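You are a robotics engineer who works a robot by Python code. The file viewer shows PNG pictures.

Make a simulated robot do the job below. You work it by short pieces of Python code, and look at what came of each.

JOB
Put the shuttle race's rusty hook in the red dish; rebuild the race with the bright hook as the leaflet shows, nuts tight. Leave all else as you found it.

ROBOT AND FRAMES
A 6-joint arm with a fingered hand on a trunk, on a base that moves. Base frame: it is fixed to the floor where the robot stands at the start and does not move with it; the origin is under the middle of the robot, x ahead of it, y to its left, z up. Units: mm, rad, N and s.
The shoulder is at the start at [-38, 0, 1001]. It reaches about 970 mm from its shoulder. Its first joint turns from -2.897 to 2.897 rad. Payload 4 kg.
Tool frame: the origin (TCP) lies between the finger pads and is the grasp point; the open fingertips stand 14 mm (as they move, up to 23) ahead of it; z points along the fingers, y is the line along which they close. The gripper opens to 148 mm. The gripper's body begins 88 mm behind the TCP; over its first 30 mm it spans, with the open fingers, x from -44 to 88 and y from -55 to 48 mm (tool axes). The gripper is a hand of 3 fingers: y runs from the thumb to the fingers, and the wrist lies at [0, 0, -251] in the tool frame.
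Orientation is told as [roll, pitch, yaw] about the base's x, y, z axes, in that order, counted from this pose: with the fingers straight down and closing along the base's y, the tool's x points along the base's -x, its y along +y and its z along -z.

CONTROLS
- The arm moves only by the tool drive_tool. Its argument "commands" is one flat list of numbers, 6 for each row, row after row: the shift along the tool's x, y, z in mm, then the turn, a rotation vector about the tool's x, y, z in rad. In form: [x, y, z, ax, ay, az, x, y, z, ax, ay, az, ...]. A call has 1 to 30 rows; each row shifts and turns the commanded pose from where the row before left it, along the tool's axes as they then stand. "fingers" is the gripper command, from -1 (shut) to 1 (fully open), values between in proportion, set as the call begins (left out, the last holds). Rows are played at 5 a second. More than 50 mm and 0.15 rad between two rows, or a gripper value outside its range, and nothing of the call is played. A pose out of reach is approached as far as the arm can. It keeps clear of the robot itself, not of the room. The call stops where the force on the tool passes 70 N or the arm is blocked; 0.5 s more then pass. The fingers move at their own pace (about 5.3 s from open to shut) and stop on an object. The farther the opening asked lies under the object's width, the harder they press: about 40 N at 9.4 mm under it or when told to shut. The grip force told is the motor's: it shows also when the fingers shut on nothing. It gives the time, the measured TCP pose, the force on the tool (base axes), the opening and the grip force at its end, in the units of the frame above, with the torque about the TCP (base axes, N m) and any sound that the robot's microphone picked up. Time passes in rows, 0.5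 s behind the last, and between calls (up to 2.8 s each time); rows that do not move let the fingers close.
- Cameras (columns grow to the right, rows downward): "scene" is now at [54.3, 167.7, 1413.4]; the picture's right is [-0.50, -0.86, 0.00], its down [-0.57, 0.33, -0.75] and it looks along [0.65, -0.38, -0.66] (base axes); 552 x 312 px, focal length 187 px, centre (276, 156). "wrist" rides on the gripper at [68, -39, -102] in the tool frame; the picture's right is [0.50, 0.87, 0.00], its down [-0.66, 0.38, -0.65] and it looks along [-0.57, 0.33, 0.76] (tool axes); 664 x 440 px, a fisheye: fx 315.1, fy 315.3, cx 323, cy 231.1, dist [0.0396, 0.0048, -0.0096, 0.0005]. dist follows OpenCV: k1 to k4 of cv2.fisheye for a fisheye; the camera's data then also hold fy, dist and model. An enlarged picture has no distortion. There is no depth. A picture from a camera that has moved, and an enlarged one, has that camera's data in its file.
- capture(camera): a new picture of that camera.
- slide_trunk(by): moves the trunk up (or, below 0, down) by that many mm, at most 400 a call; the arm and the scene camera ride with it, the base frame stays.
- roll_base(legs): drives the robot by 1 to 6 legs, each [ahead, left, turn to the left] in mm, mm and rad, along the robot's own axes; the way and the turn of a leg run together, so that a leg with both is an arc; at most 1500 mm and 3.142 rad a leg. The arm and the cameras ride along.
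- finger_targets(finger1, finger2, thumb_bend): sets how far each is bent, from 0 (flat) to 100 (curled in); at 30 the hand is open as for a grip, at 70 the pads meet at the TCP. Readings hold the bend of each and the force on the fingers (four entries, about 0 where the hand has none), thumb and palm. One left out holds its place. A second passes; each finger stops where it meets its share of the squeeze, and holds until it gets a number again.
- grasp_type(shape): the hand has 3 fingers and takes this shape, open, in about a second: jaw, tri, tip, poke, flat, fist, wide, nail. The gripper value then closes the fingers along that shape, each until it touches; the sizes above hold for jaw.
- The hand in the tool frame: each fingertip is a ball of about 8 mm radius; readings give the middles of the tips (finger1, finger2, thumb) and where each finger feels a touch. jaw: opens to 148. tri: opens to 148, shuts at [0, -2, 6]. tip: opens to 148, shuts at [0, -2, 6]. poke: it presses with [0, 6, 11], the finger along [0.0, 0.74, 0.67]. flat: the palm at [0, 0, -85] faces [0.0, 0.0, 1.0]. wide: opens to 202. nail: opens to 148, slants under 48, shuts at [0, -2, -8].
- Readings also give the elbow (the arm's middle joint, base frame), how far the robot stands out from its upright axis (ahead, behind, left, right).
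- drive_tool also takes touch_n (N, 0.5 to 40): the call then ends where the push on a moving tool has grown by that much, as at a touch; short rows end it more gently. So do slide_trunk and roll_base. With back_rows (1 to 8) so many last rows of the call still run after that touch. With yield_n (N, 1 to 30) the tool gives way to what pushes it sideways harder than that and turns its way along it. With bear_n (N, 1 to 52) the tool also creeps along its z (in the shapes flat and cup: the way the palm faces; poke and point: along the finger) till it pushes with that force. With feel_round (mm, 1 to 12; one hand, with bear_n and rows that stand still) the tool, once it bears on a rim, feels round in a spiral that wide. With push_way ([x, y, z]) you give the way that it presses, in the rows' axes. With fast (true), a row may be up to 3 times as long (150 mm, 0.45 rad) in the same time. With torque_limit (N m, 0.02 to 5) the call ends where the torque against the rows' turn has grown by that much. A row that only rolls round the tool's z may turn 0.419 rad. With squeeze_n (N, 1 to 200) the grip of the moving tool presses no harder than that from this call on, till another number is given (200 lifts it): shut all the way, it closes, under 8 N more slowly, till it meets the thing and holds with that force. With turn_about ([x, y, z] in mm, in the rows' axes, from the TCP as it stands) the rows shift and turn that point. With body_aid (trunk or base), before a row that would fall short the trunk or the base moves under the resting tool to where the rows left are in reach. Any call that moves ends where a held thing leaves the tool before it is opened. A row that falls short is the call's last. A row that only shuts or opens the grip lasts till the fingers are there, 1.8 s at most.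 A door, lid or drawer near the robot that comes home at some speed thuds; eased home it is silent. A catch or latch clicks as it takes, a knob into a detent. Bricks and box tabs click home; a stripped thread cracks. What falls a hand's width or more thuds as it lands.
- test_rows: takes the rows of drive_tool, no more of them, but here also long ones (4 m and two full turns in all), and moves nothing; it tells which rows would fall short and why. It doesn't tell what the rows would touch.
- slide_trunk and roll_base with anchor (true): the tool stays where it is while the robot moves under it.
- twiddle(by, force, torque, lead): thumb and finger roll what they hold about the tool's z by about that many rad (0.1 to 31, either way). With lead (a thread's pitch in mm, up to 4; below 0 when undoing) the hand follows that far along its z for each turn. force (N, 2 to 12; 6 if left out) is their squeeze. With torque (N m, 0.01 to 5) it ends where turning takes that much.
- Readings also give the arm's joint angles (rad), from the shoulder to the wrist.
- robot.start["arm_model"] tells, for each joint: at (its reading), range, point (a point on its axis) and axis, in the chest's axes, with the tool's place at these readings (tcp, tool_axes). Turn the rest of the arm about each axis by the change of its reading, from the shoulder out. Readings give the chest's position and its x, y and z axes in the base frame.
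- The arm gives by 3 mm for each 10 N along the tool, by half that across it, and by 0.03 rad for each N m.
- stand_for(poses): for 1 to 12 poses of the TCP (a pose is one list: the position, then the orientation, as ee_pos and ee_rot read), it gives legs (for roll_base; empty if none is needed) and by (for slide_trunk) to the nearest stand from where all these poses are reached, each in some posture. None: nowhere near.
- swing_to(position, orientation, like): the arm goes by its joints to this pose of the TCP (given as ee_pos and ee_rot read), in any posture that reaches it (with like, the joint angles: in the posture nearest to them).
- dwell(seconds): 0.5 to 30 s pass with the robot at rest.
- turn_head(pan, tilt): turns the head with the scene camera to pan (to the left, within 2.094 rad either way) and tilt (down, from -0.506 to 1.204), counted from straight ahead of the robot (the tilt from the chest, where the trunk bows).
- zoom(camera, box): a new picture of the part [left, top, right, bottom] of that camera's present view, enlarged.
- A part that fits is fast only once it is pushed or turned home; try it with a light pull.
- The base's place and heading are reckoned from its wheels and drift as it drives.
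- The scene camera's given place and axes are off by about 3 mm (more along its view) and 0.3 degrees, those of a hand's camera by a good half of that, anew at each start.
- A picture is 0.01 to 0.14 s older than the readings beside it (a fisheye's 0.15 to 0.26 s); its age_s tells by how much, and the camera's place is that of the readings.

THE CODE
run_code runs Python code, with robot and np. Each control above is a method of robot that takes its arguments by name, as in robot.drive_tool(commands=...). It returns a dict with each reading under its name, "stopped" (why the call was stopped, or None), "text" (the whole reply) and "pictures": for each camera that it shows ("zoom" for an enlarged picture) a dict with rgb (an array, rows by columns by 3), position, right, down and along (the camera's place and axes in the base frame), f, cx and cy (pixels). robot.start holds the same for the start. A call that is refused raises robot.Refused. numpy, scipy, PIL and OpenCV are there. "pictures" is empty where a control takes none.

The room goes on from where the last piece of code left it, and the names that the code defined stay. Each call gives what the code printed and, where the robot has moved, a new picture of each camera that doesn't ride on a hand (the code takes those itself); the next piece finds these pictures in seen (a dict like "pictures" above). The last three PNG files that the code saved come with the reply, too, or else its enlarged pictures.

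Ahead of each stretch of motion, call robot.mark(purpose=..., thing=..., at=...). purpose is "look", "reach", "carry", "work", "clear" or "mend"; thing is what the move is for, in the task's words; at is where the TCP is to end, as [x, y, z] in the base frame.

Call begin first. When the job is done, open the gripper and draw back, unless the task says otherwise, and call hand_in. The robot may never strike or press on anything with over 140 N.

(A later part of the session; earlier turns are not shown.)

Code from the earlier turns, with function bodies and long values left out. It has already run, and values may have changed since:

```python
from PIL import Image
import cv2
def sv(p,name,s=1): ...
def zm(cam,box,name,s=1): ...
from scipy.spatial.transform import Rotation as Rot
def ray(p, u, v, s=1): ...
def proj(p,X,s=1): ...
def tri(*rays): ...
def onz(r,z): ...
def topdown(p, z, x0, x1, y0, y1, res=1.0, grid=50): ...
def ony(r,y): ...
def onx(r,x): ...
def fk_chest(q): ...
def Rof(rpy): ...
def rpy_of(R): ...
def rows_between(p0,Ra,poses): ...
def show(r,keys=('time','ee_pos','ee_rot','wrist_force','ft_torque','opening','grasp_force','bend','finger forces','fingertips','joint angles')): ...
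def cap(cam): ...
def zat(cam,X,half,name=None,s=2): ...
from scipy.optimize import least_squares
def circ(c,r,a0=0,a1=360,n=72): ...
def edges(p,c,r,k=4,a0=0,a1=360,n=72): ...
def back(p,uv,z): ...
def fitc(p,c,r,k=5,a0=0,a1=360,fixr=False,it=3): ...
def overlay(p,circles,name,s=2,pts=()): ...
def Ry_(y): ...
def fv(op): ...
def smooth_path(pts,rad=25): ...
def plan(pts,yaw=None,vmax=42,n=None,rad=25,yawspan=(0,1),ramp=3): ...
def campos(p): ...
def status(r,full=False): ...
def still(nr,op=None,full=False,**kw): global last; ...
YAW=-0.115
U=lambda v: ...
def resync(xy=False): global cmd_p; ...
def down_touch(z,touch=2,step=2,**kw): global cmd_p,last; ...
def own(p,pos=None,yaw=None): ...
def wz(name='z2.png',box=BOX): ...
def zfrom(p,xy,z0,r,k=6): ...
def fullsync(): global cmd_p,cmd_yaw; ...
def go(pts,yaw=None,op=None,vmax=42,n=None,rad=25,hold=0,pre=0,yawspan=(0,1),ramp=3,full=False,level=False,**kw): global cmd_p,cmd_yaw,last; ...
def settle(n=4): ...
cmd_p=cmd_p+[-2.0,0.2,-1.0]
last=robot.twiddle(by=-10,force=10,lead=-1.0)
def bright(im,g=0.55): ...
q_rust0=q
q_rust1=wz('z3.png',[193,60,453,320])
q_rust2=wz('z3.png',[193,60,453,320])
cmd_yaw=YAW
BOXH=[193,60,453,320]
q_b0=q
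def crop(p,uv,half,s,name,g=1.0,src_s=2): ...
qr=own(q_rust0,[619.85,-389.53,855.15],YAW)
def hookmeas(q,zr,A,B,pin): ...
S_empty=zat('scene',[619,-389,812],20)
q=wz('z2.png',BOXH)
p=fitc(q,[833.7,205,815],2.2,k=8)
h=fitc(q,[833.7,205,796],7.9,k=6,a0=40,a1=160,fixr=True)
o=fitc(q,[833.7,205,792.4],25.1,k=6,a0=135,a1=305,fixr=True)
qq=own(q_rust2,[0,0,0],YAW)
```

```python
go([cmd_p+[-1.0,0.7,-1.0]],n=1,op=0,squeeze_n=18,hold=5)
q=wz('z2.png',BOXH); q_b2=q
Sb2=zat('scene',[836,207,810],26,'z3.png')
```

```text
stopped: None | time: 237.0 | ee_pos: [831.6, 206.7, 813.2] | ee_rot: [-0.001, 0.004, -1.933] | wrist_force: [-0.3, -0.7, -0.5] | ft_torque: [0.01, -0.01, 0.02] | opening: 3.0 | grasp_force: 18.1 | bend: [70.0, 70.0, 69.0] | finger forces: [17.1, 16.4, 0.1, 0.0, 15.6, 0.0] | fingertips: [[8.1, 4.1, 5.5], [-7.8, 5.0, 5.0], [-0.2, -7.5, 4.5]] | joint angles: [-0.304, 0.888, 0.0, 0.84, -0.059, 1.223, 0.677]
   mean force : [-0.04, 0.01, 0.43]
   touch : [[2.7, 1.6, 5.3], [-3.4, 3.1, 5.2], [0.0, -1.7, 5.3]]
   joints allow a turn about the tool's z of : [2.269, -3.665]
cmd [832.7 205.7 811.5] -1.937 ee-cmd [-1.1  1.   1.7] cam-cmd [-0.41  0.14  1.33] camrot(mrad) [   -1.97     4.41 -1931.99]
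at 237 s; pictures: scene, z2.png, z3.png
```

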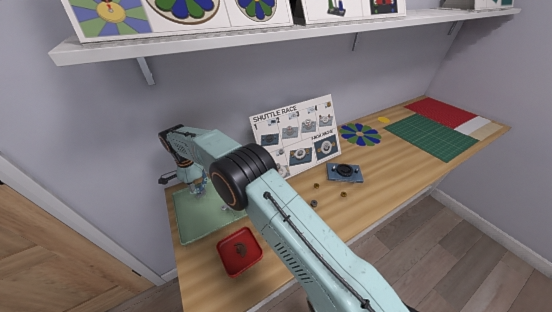

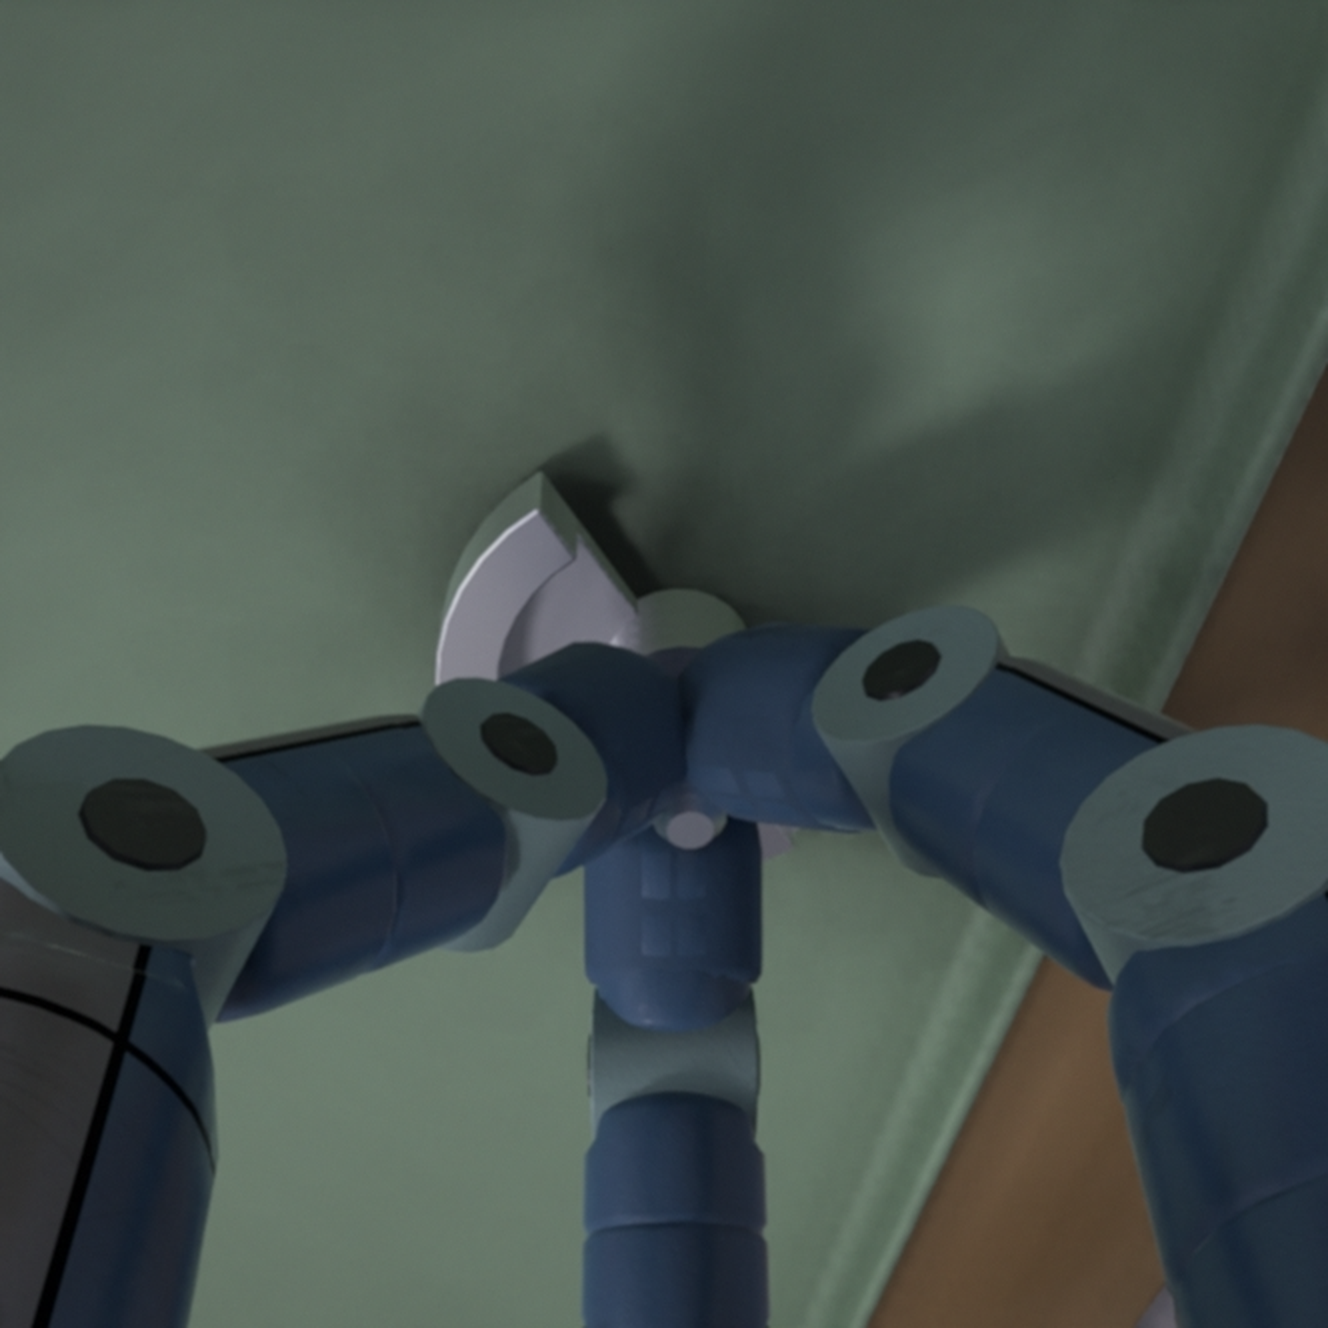

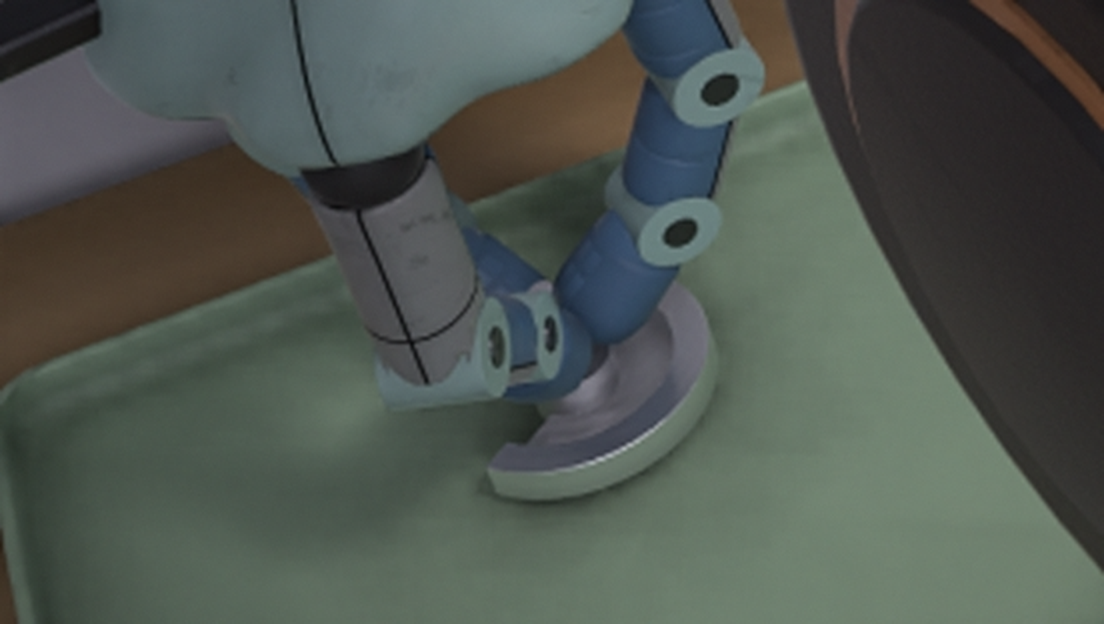

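```python
resync()
robot.mark(purpose='carry',thing='bright hook',at=[620.6,-391.5,833])
go([[cmd_p[0],cmd_p[1],875],[632,-90,888],[620.6,-391.5,892],[620.6,-391.5,849]],yaw=YAW,rad=40,yawspan=(0.08,0.9),hold=1)
```

```text
stopped: None | time: 241.9 | ee_pos: [620.2, -390.4, 845.9] | ee_rot: [0.003, 0.003, -0.113] | wrist_force: [-0.2, -0.5, 0.8] | ft_torque: [0.0, -0.03, 0.01] | opening: 3.0 | grasp_force: 18.7 | bend: [70.0, 70.0, 69.0] | finger forces: [18.3, 18.1, 0.0, 0.0, 14.4, 0.0] | fingertips: [[6.4, 4.7, 5.8], [-7.8, 5.0, 5.0], [-0.2, -7.5, 4.5]] | joint angles: [0.763, 0.611, 0.0, 1.368, 0.161, 1.028, -2.295]
   touch : [[3.0, 2.5, 4.7], [-4.3, 2.5, 5.1], [-0.1, -2.4, 5.3]]
   joints allow a turn about the tool's z of : [5.236, -0.698]
cmd [ 620.6 -391.5  849. ] -0.115 ee-cmd [-0.4  1.1 -3.1] cam-cmd [-0.94  1.24 -1.75] camrot(mrad) [   2.77    2.34 -112.57]
at 242 s; pictures: scene
```

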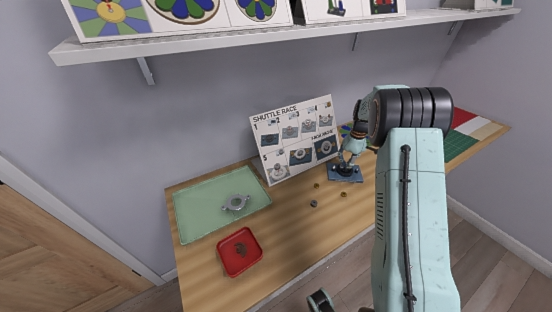

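```python
RC=np.array([621.05,-391.05]); RA=np.radians(54.3); RU=np.array([np.cos(RA),np.sin(RA)])
PL=RC+50.05*RU; PR=RC-50.05*RU
def locate(p,feats,k=8,free=(0,1,2,3),name=None,p0=None,y0=None):
    # true TCP place and yaw in the race's frame, from circles of known place
    x=np.r_[cmd_p if p0 is None else p0,cmd_yaw if y0 is None else y0].astype(float); free=list(free)
    for kk in (k,max(3,k/2),2.5):
        q=own(p,x[:3],x[3]); E=[edges(q,np.array(f[0],float),f[1],kk,*(f[2:] or (0,360))) for f in feats]
        def res(v):
            y=x.copy(); y[free]=v; q=own(p,y[:3],y[3])
            return np.concatenate([np.linalg.norm(back(q,e,f[0][2])[:,:2]-f[0][:2],axis=1)-f[1] for e,f in zip(E,feats) if len(e)])
        s=least_squares(res,x[free],loss='cauchy',f_scale=0.15 if kk<4 else 0.5,x_scale=np.array([1,1,1,.02])[free]); x[free]=s.x
    if name: overlay(own(p,x[:3],x[3]),[(np.array(f[0]),f[1]) for f in feats],name)
    print('located',x[:3],round(x[3],4),'med res',round(np.median(abs(s.fun)),3),'n',len(s.fun))
    return x
F_bare=[([*PL,813.3],7.85),([*PR,813.3],7.85),([*PL,829.3],2.05),([*PR,829.3],2.05)]
fullsync(); cmd_yaw=YAW
q=wz('z2.png',BOXH); q_b3=q
x=locate(q,F_bare,name='z2.png')
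xr1=locate(q_rust1,F_bare,p0=[620.7,-392,833.3],y0=YAW)
xr2=locate(q_rust2,F_bare,p0=[620.6,-392.8,851.2],y0=YAW)
Sb=zat('scene',[619,-389,825],26,'z1.png')
```

```text
sync [ 621.03 -390.63  846.58] -0.11478712973921398
located [ 620.27 -389.49  847.37] -0.1117 med res 0.074 n 247
located [ 620.12 -391.81  832.96] -0.1142 med res 0.071 n 259
located [ 620.89 -392.74  849.64] -0.1141 med res 0.07 n 240
at 242 s; pictures: z2.png, z1.png
```

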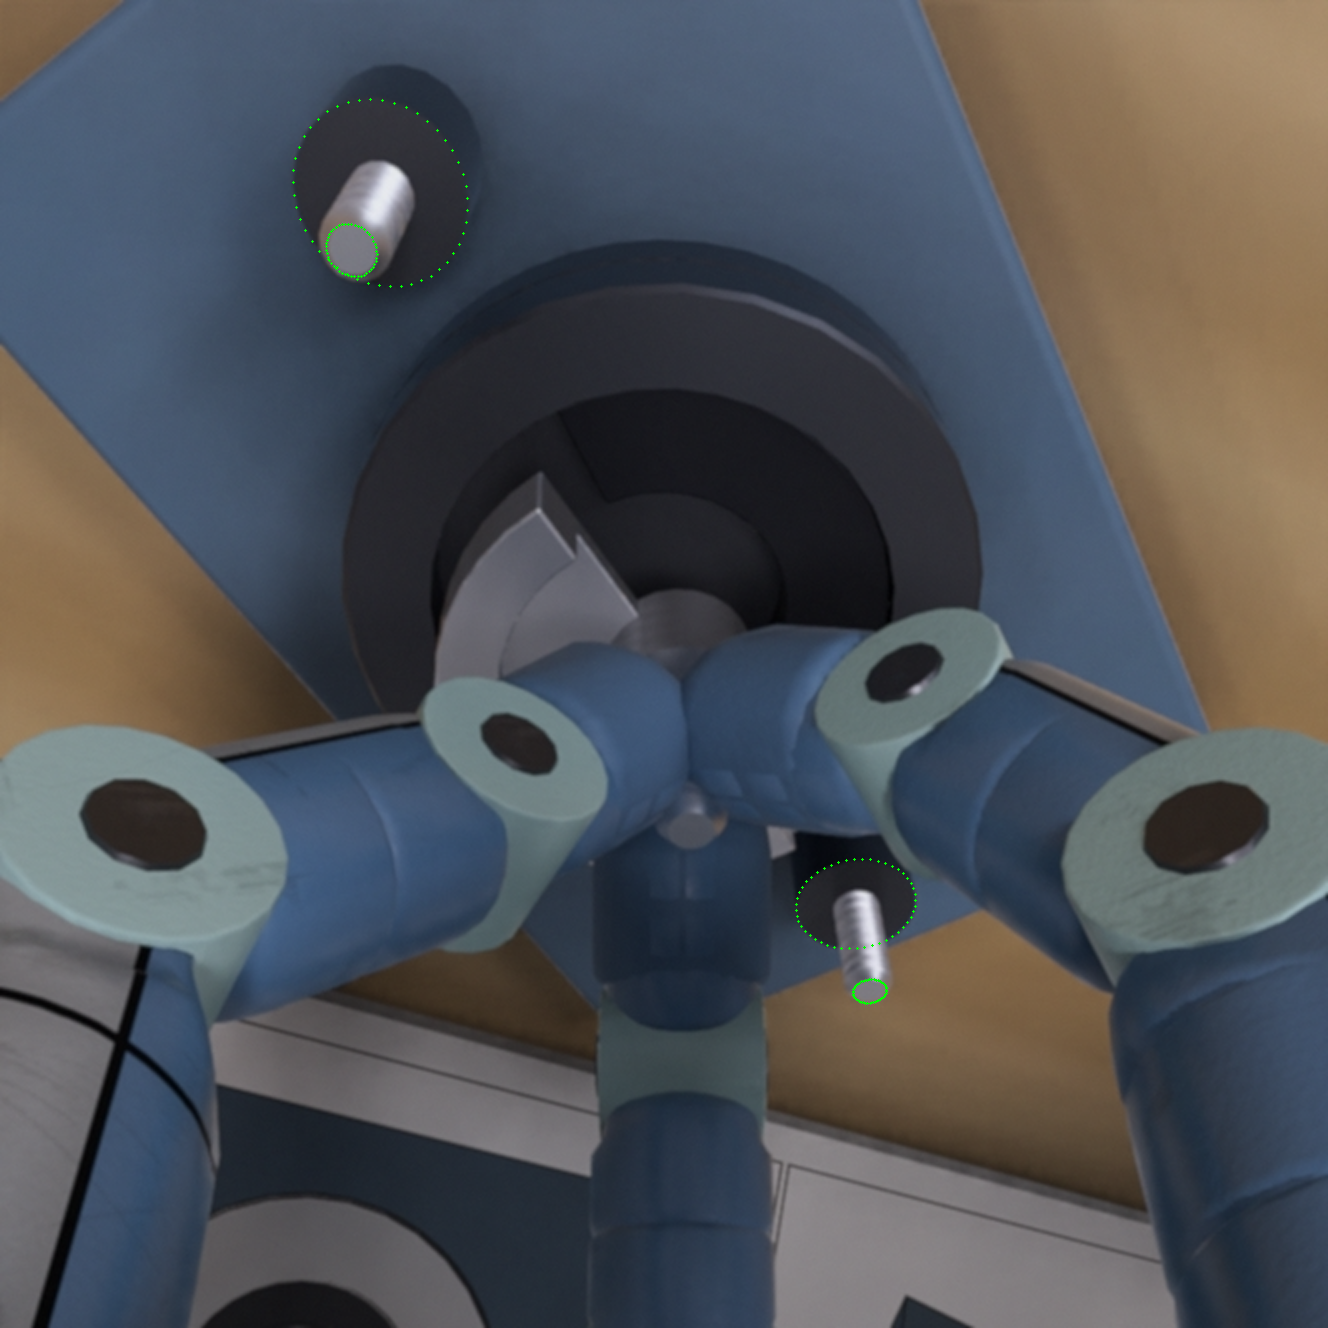

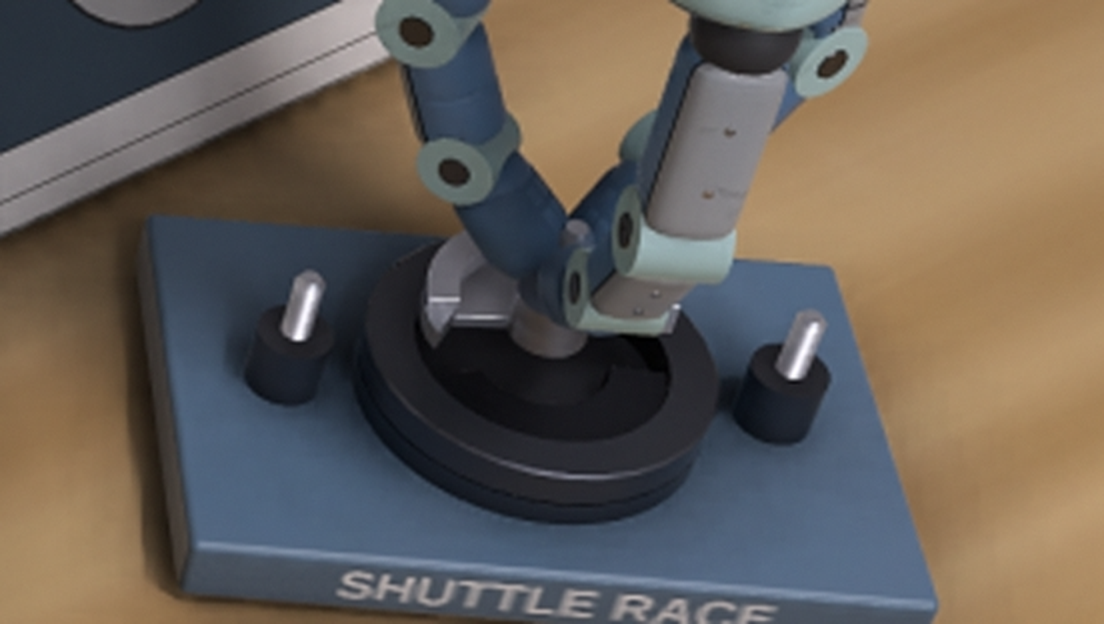

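```python
HM=np.array([[-25.05,0,7.8],[-25.05,0,0],[-18.7,0,7.8],[25.05,0,7.8],[0,0,30.3]])
def hookpose(q,uvs,c0,a0,idx=None):
    M=HM if idx is None else HM[idx]
    def res(v):
        R=Rot.from_euler('xyz',v[3:]).as_matrix()
        return (proj(q,M@R.T+v[:3],2)-np.array(uvs)).ravel()
    s=least_squares(res,[*c0,0,0,a0]); R=Rot.from_euler('xyz',s.x[3:]).as_matrix()
    print('bottom centre',s.x[:3],'rpy deg',np.degrees(s.x[3:]),'axis',R[:,2].round(3).tolist(),'res',s.fun.round(1))
    return s.x
q=own(q_b3,x[:3],x[3])
hb=hookpose(q,[(538,511),(541,472),(575,559),(794,850),(690,828)],[620,-390,819],RA)
hr=hookpose(own(q_rust2,xr1[:3],xr1[3]),[(542,506),(546,470),(578,553),(795,850),(690,824)],[620,-390,805],RA)
h0=hookpose(q_b0,[(536,394),(542,366),(565,440),(744,733),(650,678)],[833,205,784],-0.87)
print('bore',fitc(q,[*RC,813.3],25.6,k=4,a0=110,a1=290))
for z in (809,810,811):
    pts=[onz(ray(q,*uv,2),z)[:2]-RC for uv in [(558,413),(607,500)]]
    print(z,[(round(p@RU,2),round(p@np.array([-RU[1],RU[0]]),2)) for p in pts], fitc(q,[*RC,z],14,k=8,a0=120,a1=225))
Image.fromarray(np.hstack([crop(q,(570,500),60,6,'',0.5),crop(q,(740,830),50,7.2,'',0.6)])).save('z3.png')
```

```text
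bottom centre [ 622.07 -389.    819.11] rpy deg [-1.78  0.9  56.13] axis [-0.017, 0.03, 0.999] res [-0.2 -2.4 -0.8  1.6  1.3  0.8 -0.  -0.5 -0.3  0.5]
bottom centre [ 621.78 -391.05  804.39] rpy deg [-1.58  0.08 55.68] axis [-0.022, 0.017, 1.0] res [-0.2 -2.1 -1.1 -0.1  1.7  2.6  0.1 -0.3 -0.4 -0.2]
bottom centre [833.63 204.48 784.09] rpy deg [ -0.62  -0.49 -50.1 ] axis [0.003, 0.013, 1.0] res [ 0.2 -2.  -1.5  0.2  1.8  2.2  0.1 -0.3 -0.6 -0.1]
bore (array([ 621.23, -390.94,  813.3 ]), 25.69, 0.04, 71)
809 [(np.float64(-23.74), np.float64(1.63)), (np.float64(-13.03), np.float64(0.89))] (array([ 622.88, -390.24,  809.  ]), 14.44, 0.05, 70)
810 [(np.float64(-24.05), np.float64(1.9)), (np.float64(-13.42), np.float64(1.16))] (array([ 622.35, -390.47,  810.  ]), 14.32, 0.04, 70)
811 [(np.float64(-24.36), np.float64(2.16)), (np.float64(-13.8), np.float64(1.44))] (array([ 621.85, -390.7 ,  811.  ]), 14.23, 0.05, 70)
at 242 s; pictures: z3.png
```

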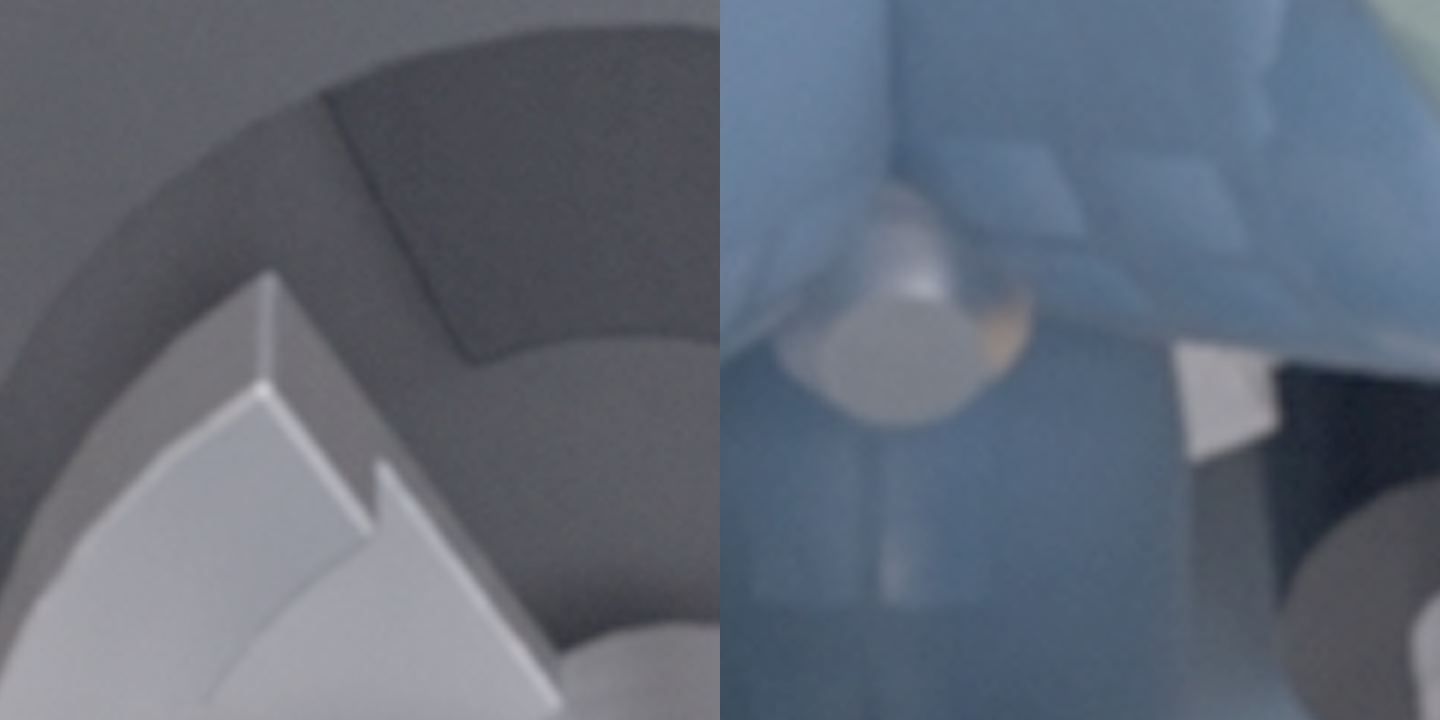

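```python
cmd_p=x[:3].copy(); cmd_yaw=float(x[3])
go([[619.5,-391.0,843.5]],yaw=cmd_yaw-0.034,n=3,hold=2)
q=wz('z2.png',BOXH)
x=locate(q,F_bare,name='z2.png')
```

```text
stopped: None | time: 242.9 | ee_pos: [619.2, -392.9, 843.2] | ee_rot: [0.004, 0.002, -0.147] | wrist_force: [0.3, 0.2, -0.3] | ft_torque: [-0.01, 0.0, 0.0] | opening: 3.0 | grasp_force: 17.7 | bend: [70.0, 70.0, 69.0] | finger forces: [18.1, 18.3, 0.0, 0.0, 14.0, 0.0] | fingertips: [[7.0, 5.5, 5.8], [-7.8, 5.0, 5.0], [-0.2, -7.5, 4.5]] | joint angles: [0.764, 0.62, 0.0, 1.367, 0.162, 1.023, -2.265]
   mean force : [0.15, -0.01, -0.83]
   touch : [[3.3, 3.2, 4.5], [-4.4, 2.6, 5.0], [-0.2, -1.5, 5.1]]
   joints allow a turn about the tool's z of : [5.236, -0.698]
cmd [ 619.5 -391.   843.5] -0.146 ee-cmd [-0.3 -1.9 -0.3] cam-cmd [ 0.56 -0.69  0.1 ] camrot(mrad) [   5.17    1.62 -145.36]
located [ 620.37 -392.44  843.18] -0.1444 med res 0.07 n 243
at 243 s; pictures: scene, z2.png
```

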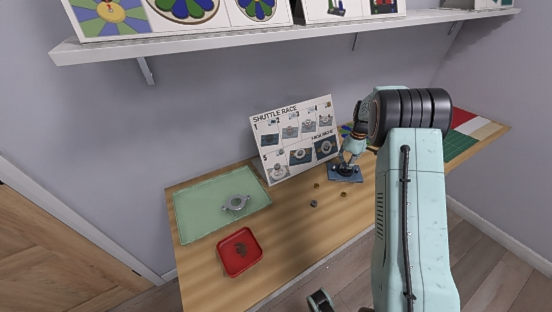

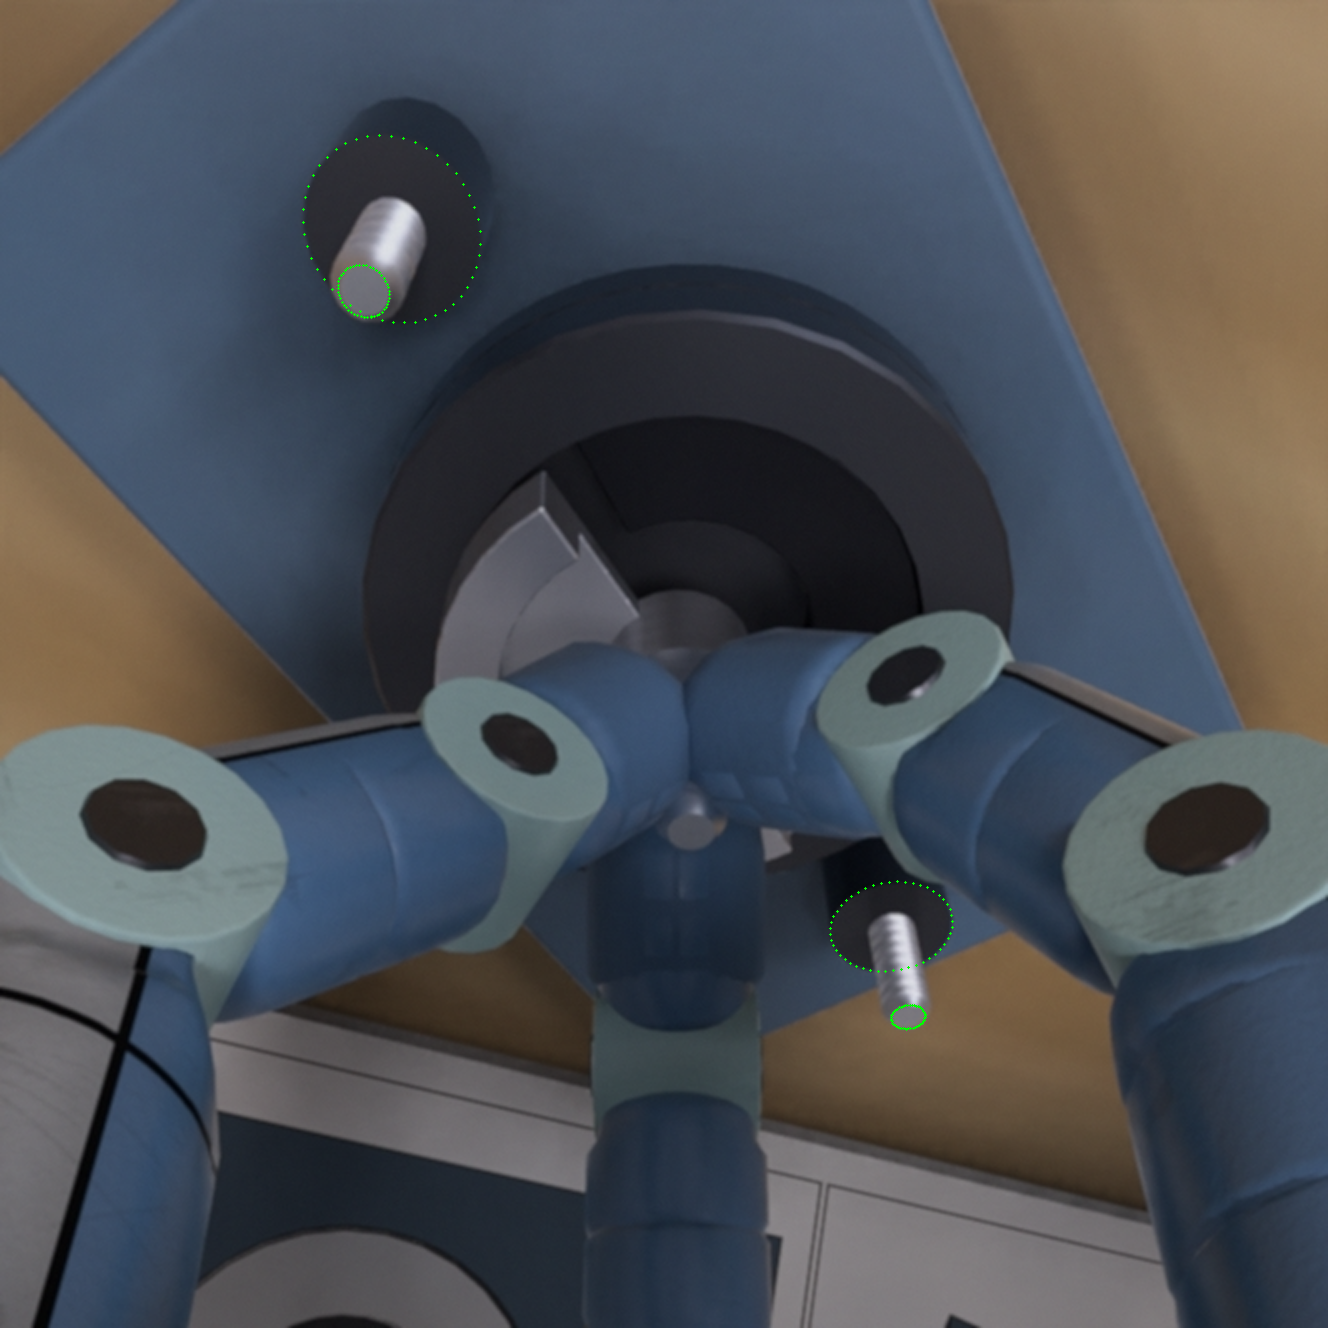

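```python
q=wz('z2.png',BOXH)
x=locate(q,F_bare+[([621.2,-390.97,813.3],25.69,110,230)],name='z2.png')
hb=hookpose(own(q,x[:3],x[3]),[(541,510),(544,471),(578,558),(791,851),(689,829)],[620,-390,815],RA)
Sb=zat('scene',[619,-389,825],26,'z1.png')
```

```text
located [ 620.33 -392.45  843.21] -0.1445 med res 0.068 n 312
bottom centre [ 622.25 -391.96  814.75] rpy deg [-1.5   0.99 53.44] axis [-0.011, 0.03, 1.0] res [ 0.  -2.4 -0.5  1.3  0.6  1.1  0.  -0.5 -0.2  0.4]
at 243 s; pictures: z2.png, z1.png
```

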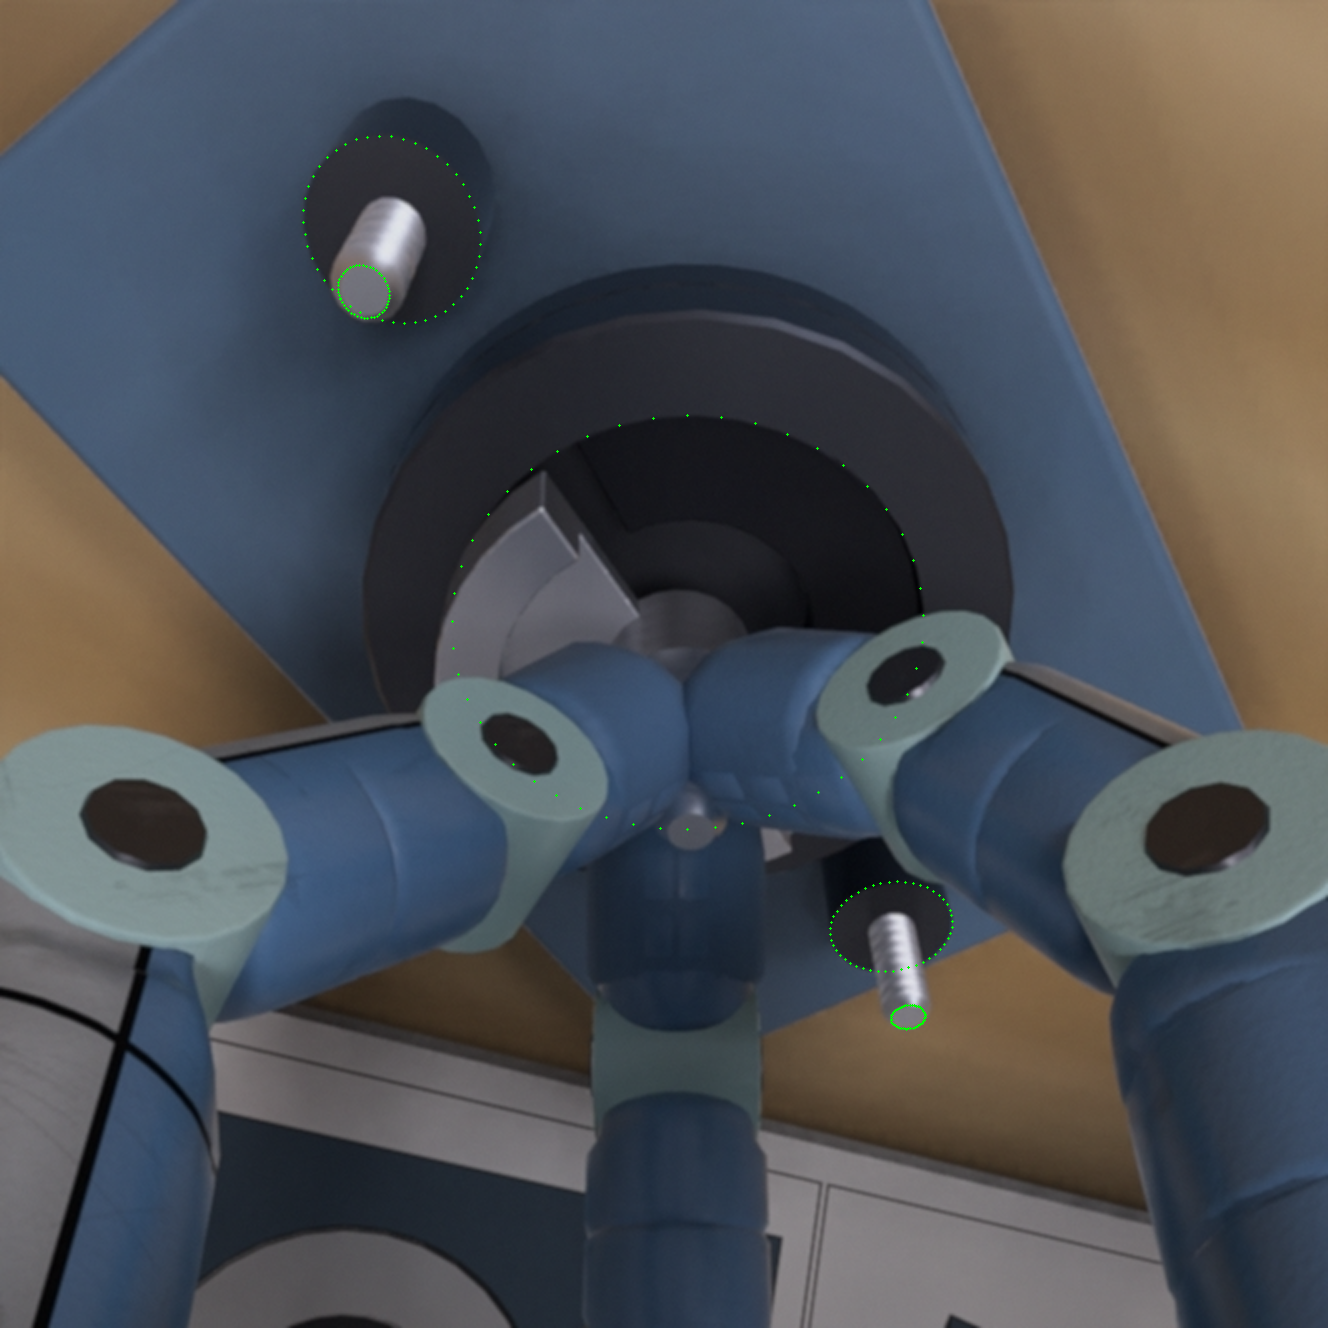

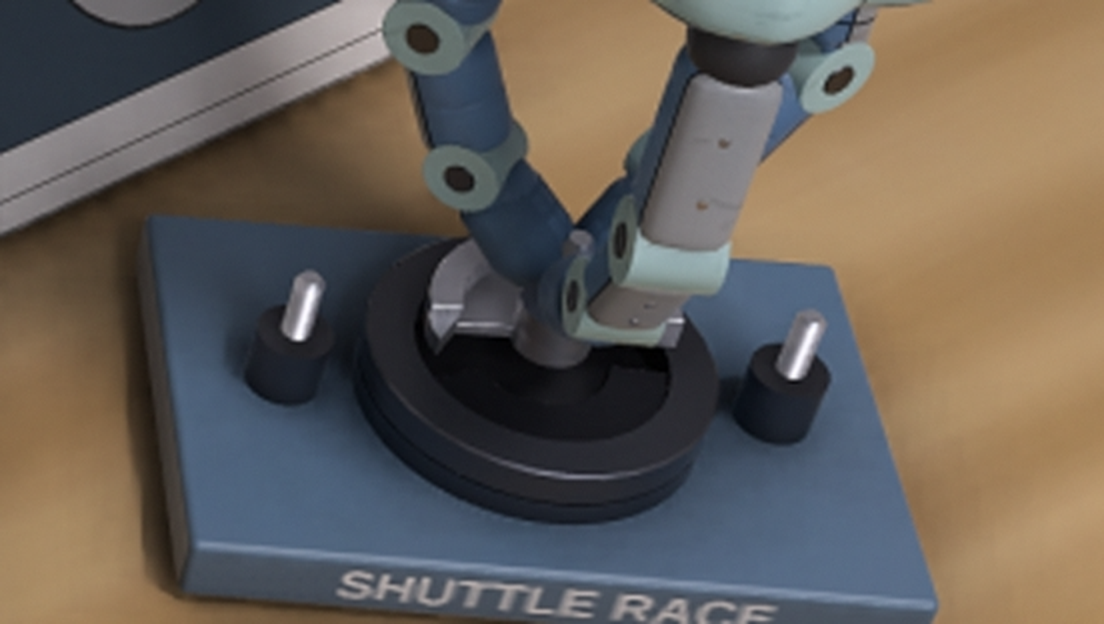

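```python
cmd_p=x[:3].copy(); cmd_yaw=float(x[3])
go([[619.4,-391.0,843.0],[619.4,-391.0,830.5]],vmax=1.3,ramp=1,rad=0.5,touch_n=3)
resync()
F_b2=F_bare+[([621.2,-390.97,813.3],25.69,110,230)]
q=wz('z2.png',BOXH)
x=locate(q,F_b2,name='z2.png')
Sb=zat('scene',[619,-389,825],26,'z1.png')
```

```text
stopped: stopped in row 9: the force on the tool changed by as much as was asked; the commanded pose now lies on the row's line, as far along as the tool got | time: 245.2 | ee_pos: [618.3, -389.9, 838.2] | ee_rot: [0.002, 0.002, -0.147] | wrist_force: [0.5, -1.4, 0.4] | ft_torque: [-0.01, 0.04, 0.03] | opening: 3.0 | grasp_force: 17.6 | bend: [70.0, 70.0, 69.0] | finger forces: [18.9, 19.1, 0.1, 0.0, 14.1, 0.0] | fingertips: [[7.0, 5.5, 5.8], [-8.0, 5.9, 4.5], [-0.2, -7.5, 4.5]] | joint angles: [0.763, 0.621, 0.0, 1.382, 0.162, 1.004, -2.267]
   touch : [[3.3, 3.3, 4.4], [-4.0, 3.0, 4.5], [-0.2, -2.7, 4.6]]
   joints allow a turn about the tool's z of : [5.236, -0.698]
   stopped in row 9 : the force on the tool changed by as much as was asked; the commanded pose now lies on the row's line, as far along as the tool got
cmd [ 619.4 -391.   830.5] -0.144 ee-cmd [-1.1  1.1  7.7] cam-cmd [-1.11  0.47  6.5 ] camrot(mrad) [   4.      2.31 -145.94]
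located [ 618.49 -390.73  837.24] -0.1432 med res 0.06 n 319
at 245 s; pictures: scene, z2.png, z1.png
```

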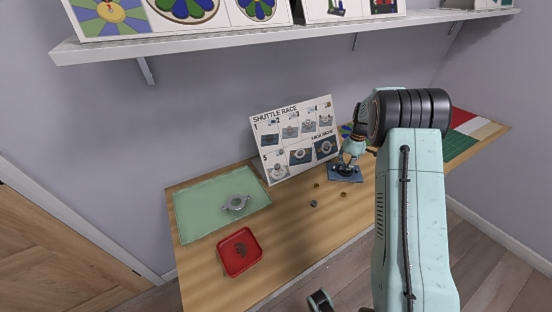

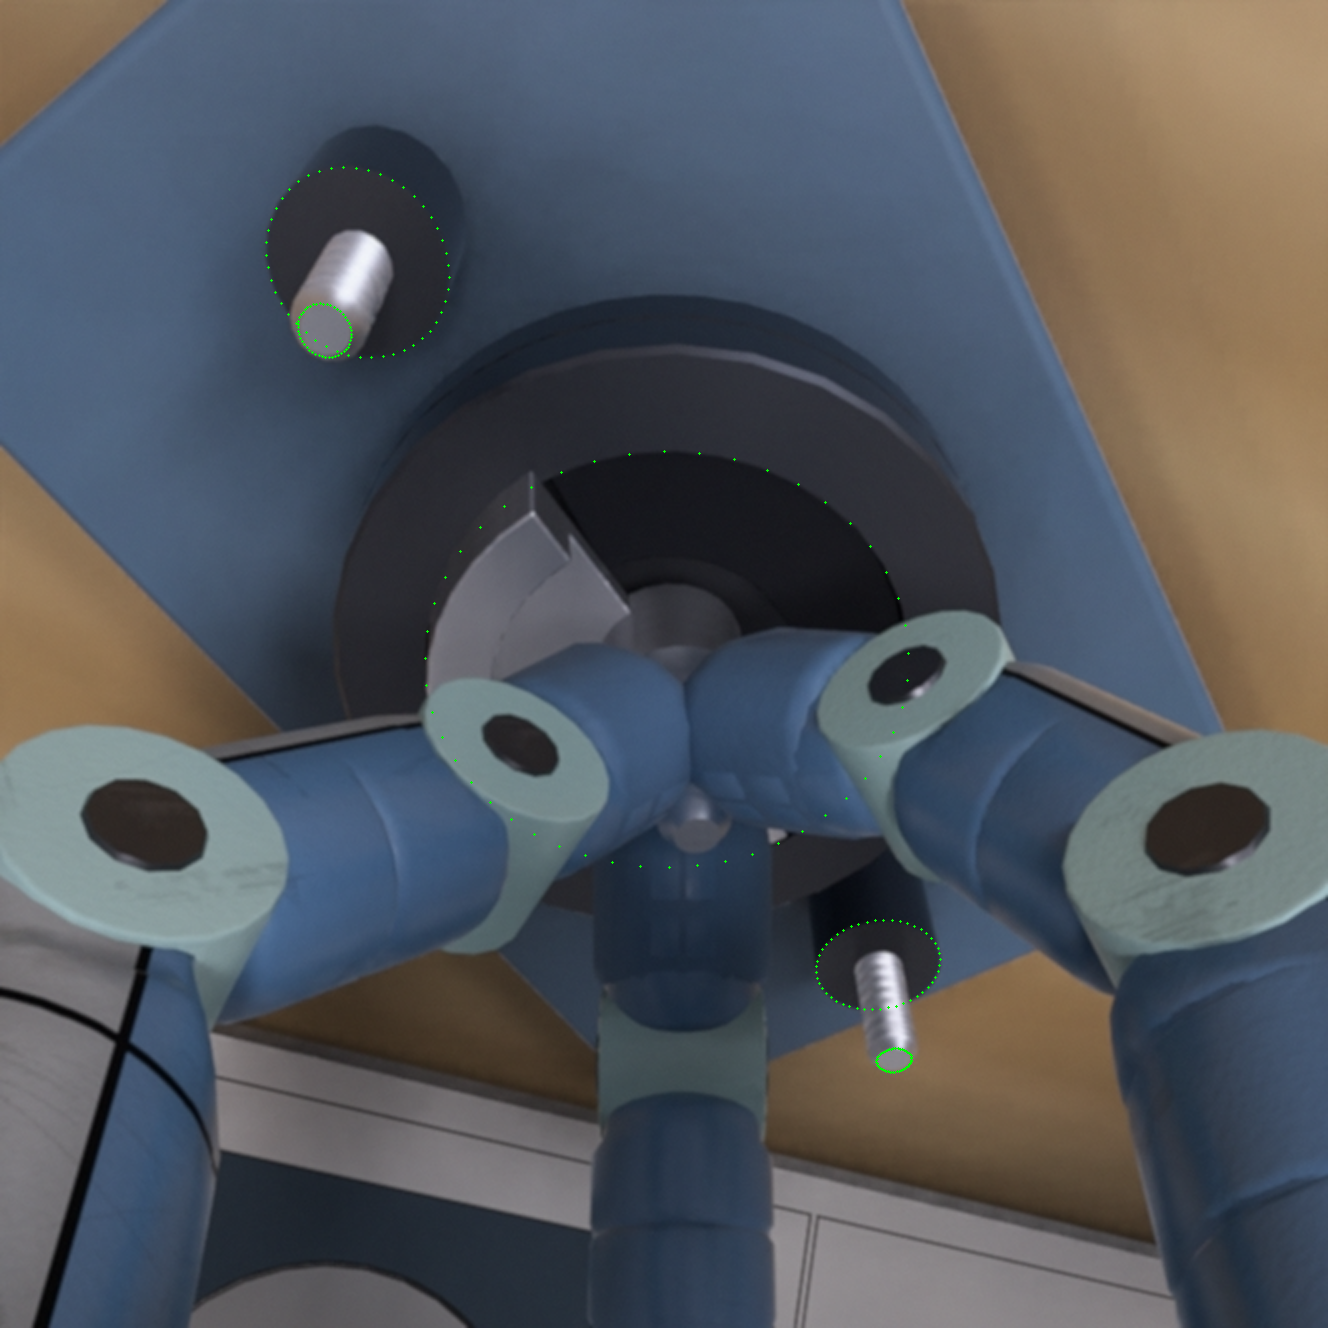

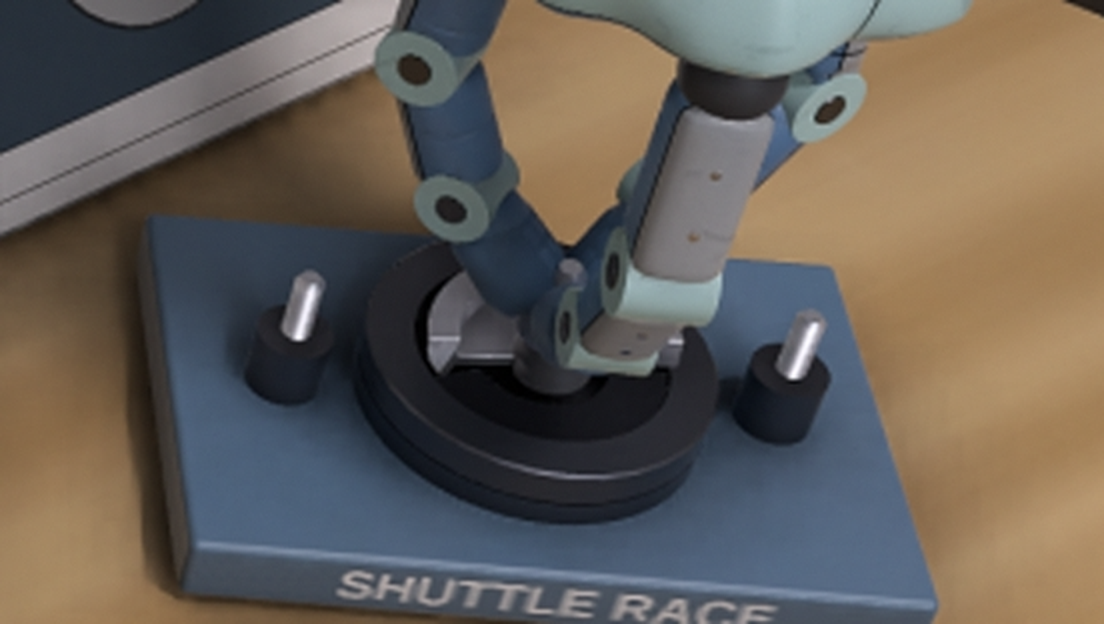

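```python
q=wz('z2.png',BOXH)
x=locate(q,F_b2)
q=own(q,x[:3],x[3])
hb=hookpose(q,[(531,515),(531,473),(569,561),(788,836),(693,831)],[620,-390,810],RA)
R=Rot.from_euler('xyz',hb[3:]).as_matrix()
BC=np.array([621.2,-390.97])
for a in range(180,391,30):
    P=hb[:3]+R@np.array([25.05*np.cos(np.radians(a)),25.05*np.sin(np.radians(a)),0]); print(a,P,'r',round(np.linalg.norm(P[:2]-BC),2))
Image.fromarray(np.hstack([crop(q,(540,520),60,6,'',0.5),crop(q,(740,830),50,7.2,'',0.6)])).save('z3.png')
Sb=zat('scene',[619,-389,815],14); Image.fromarray(bright(cv2.resize(Sb['rgb'],None,fx=2,fy=2,interpolation=cv2.INTER_CUBIC),0.6)).save('z1.png')
```

```text
located [ 618.49 -390.73  837.23] -0.1432 med res 0.063 n 320
bottom centre [ 620.28 -391.25  808.13] rpy deg [-2.17  4.44 54.55] axis [0.014, 0.085, 0.996] res [-0.  -2.  -0.7  1.1  1.   1.   0.  -0.4 -0.3  0.3]
180 [ 605.79 -411.59  810.07] r 25.74
210 [ 617.95 -416.09  810.28] r 25.33
240 [ 630.73 -413.94  809.92] r 24.87
270 [ 640.71 -405.7   809.08] r 24.45
300 [ 645.21 -393.6   807.98] r 24.16
330 [ 643.04 -380.86  806.92] r 24.07
360 [ 634.76 -370.9   806.19] r 24.22
390 [ 622.6  -366.4   805.97] r 24.61
at 245 s; pictures: z2.png, z3.png, z1.png
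```

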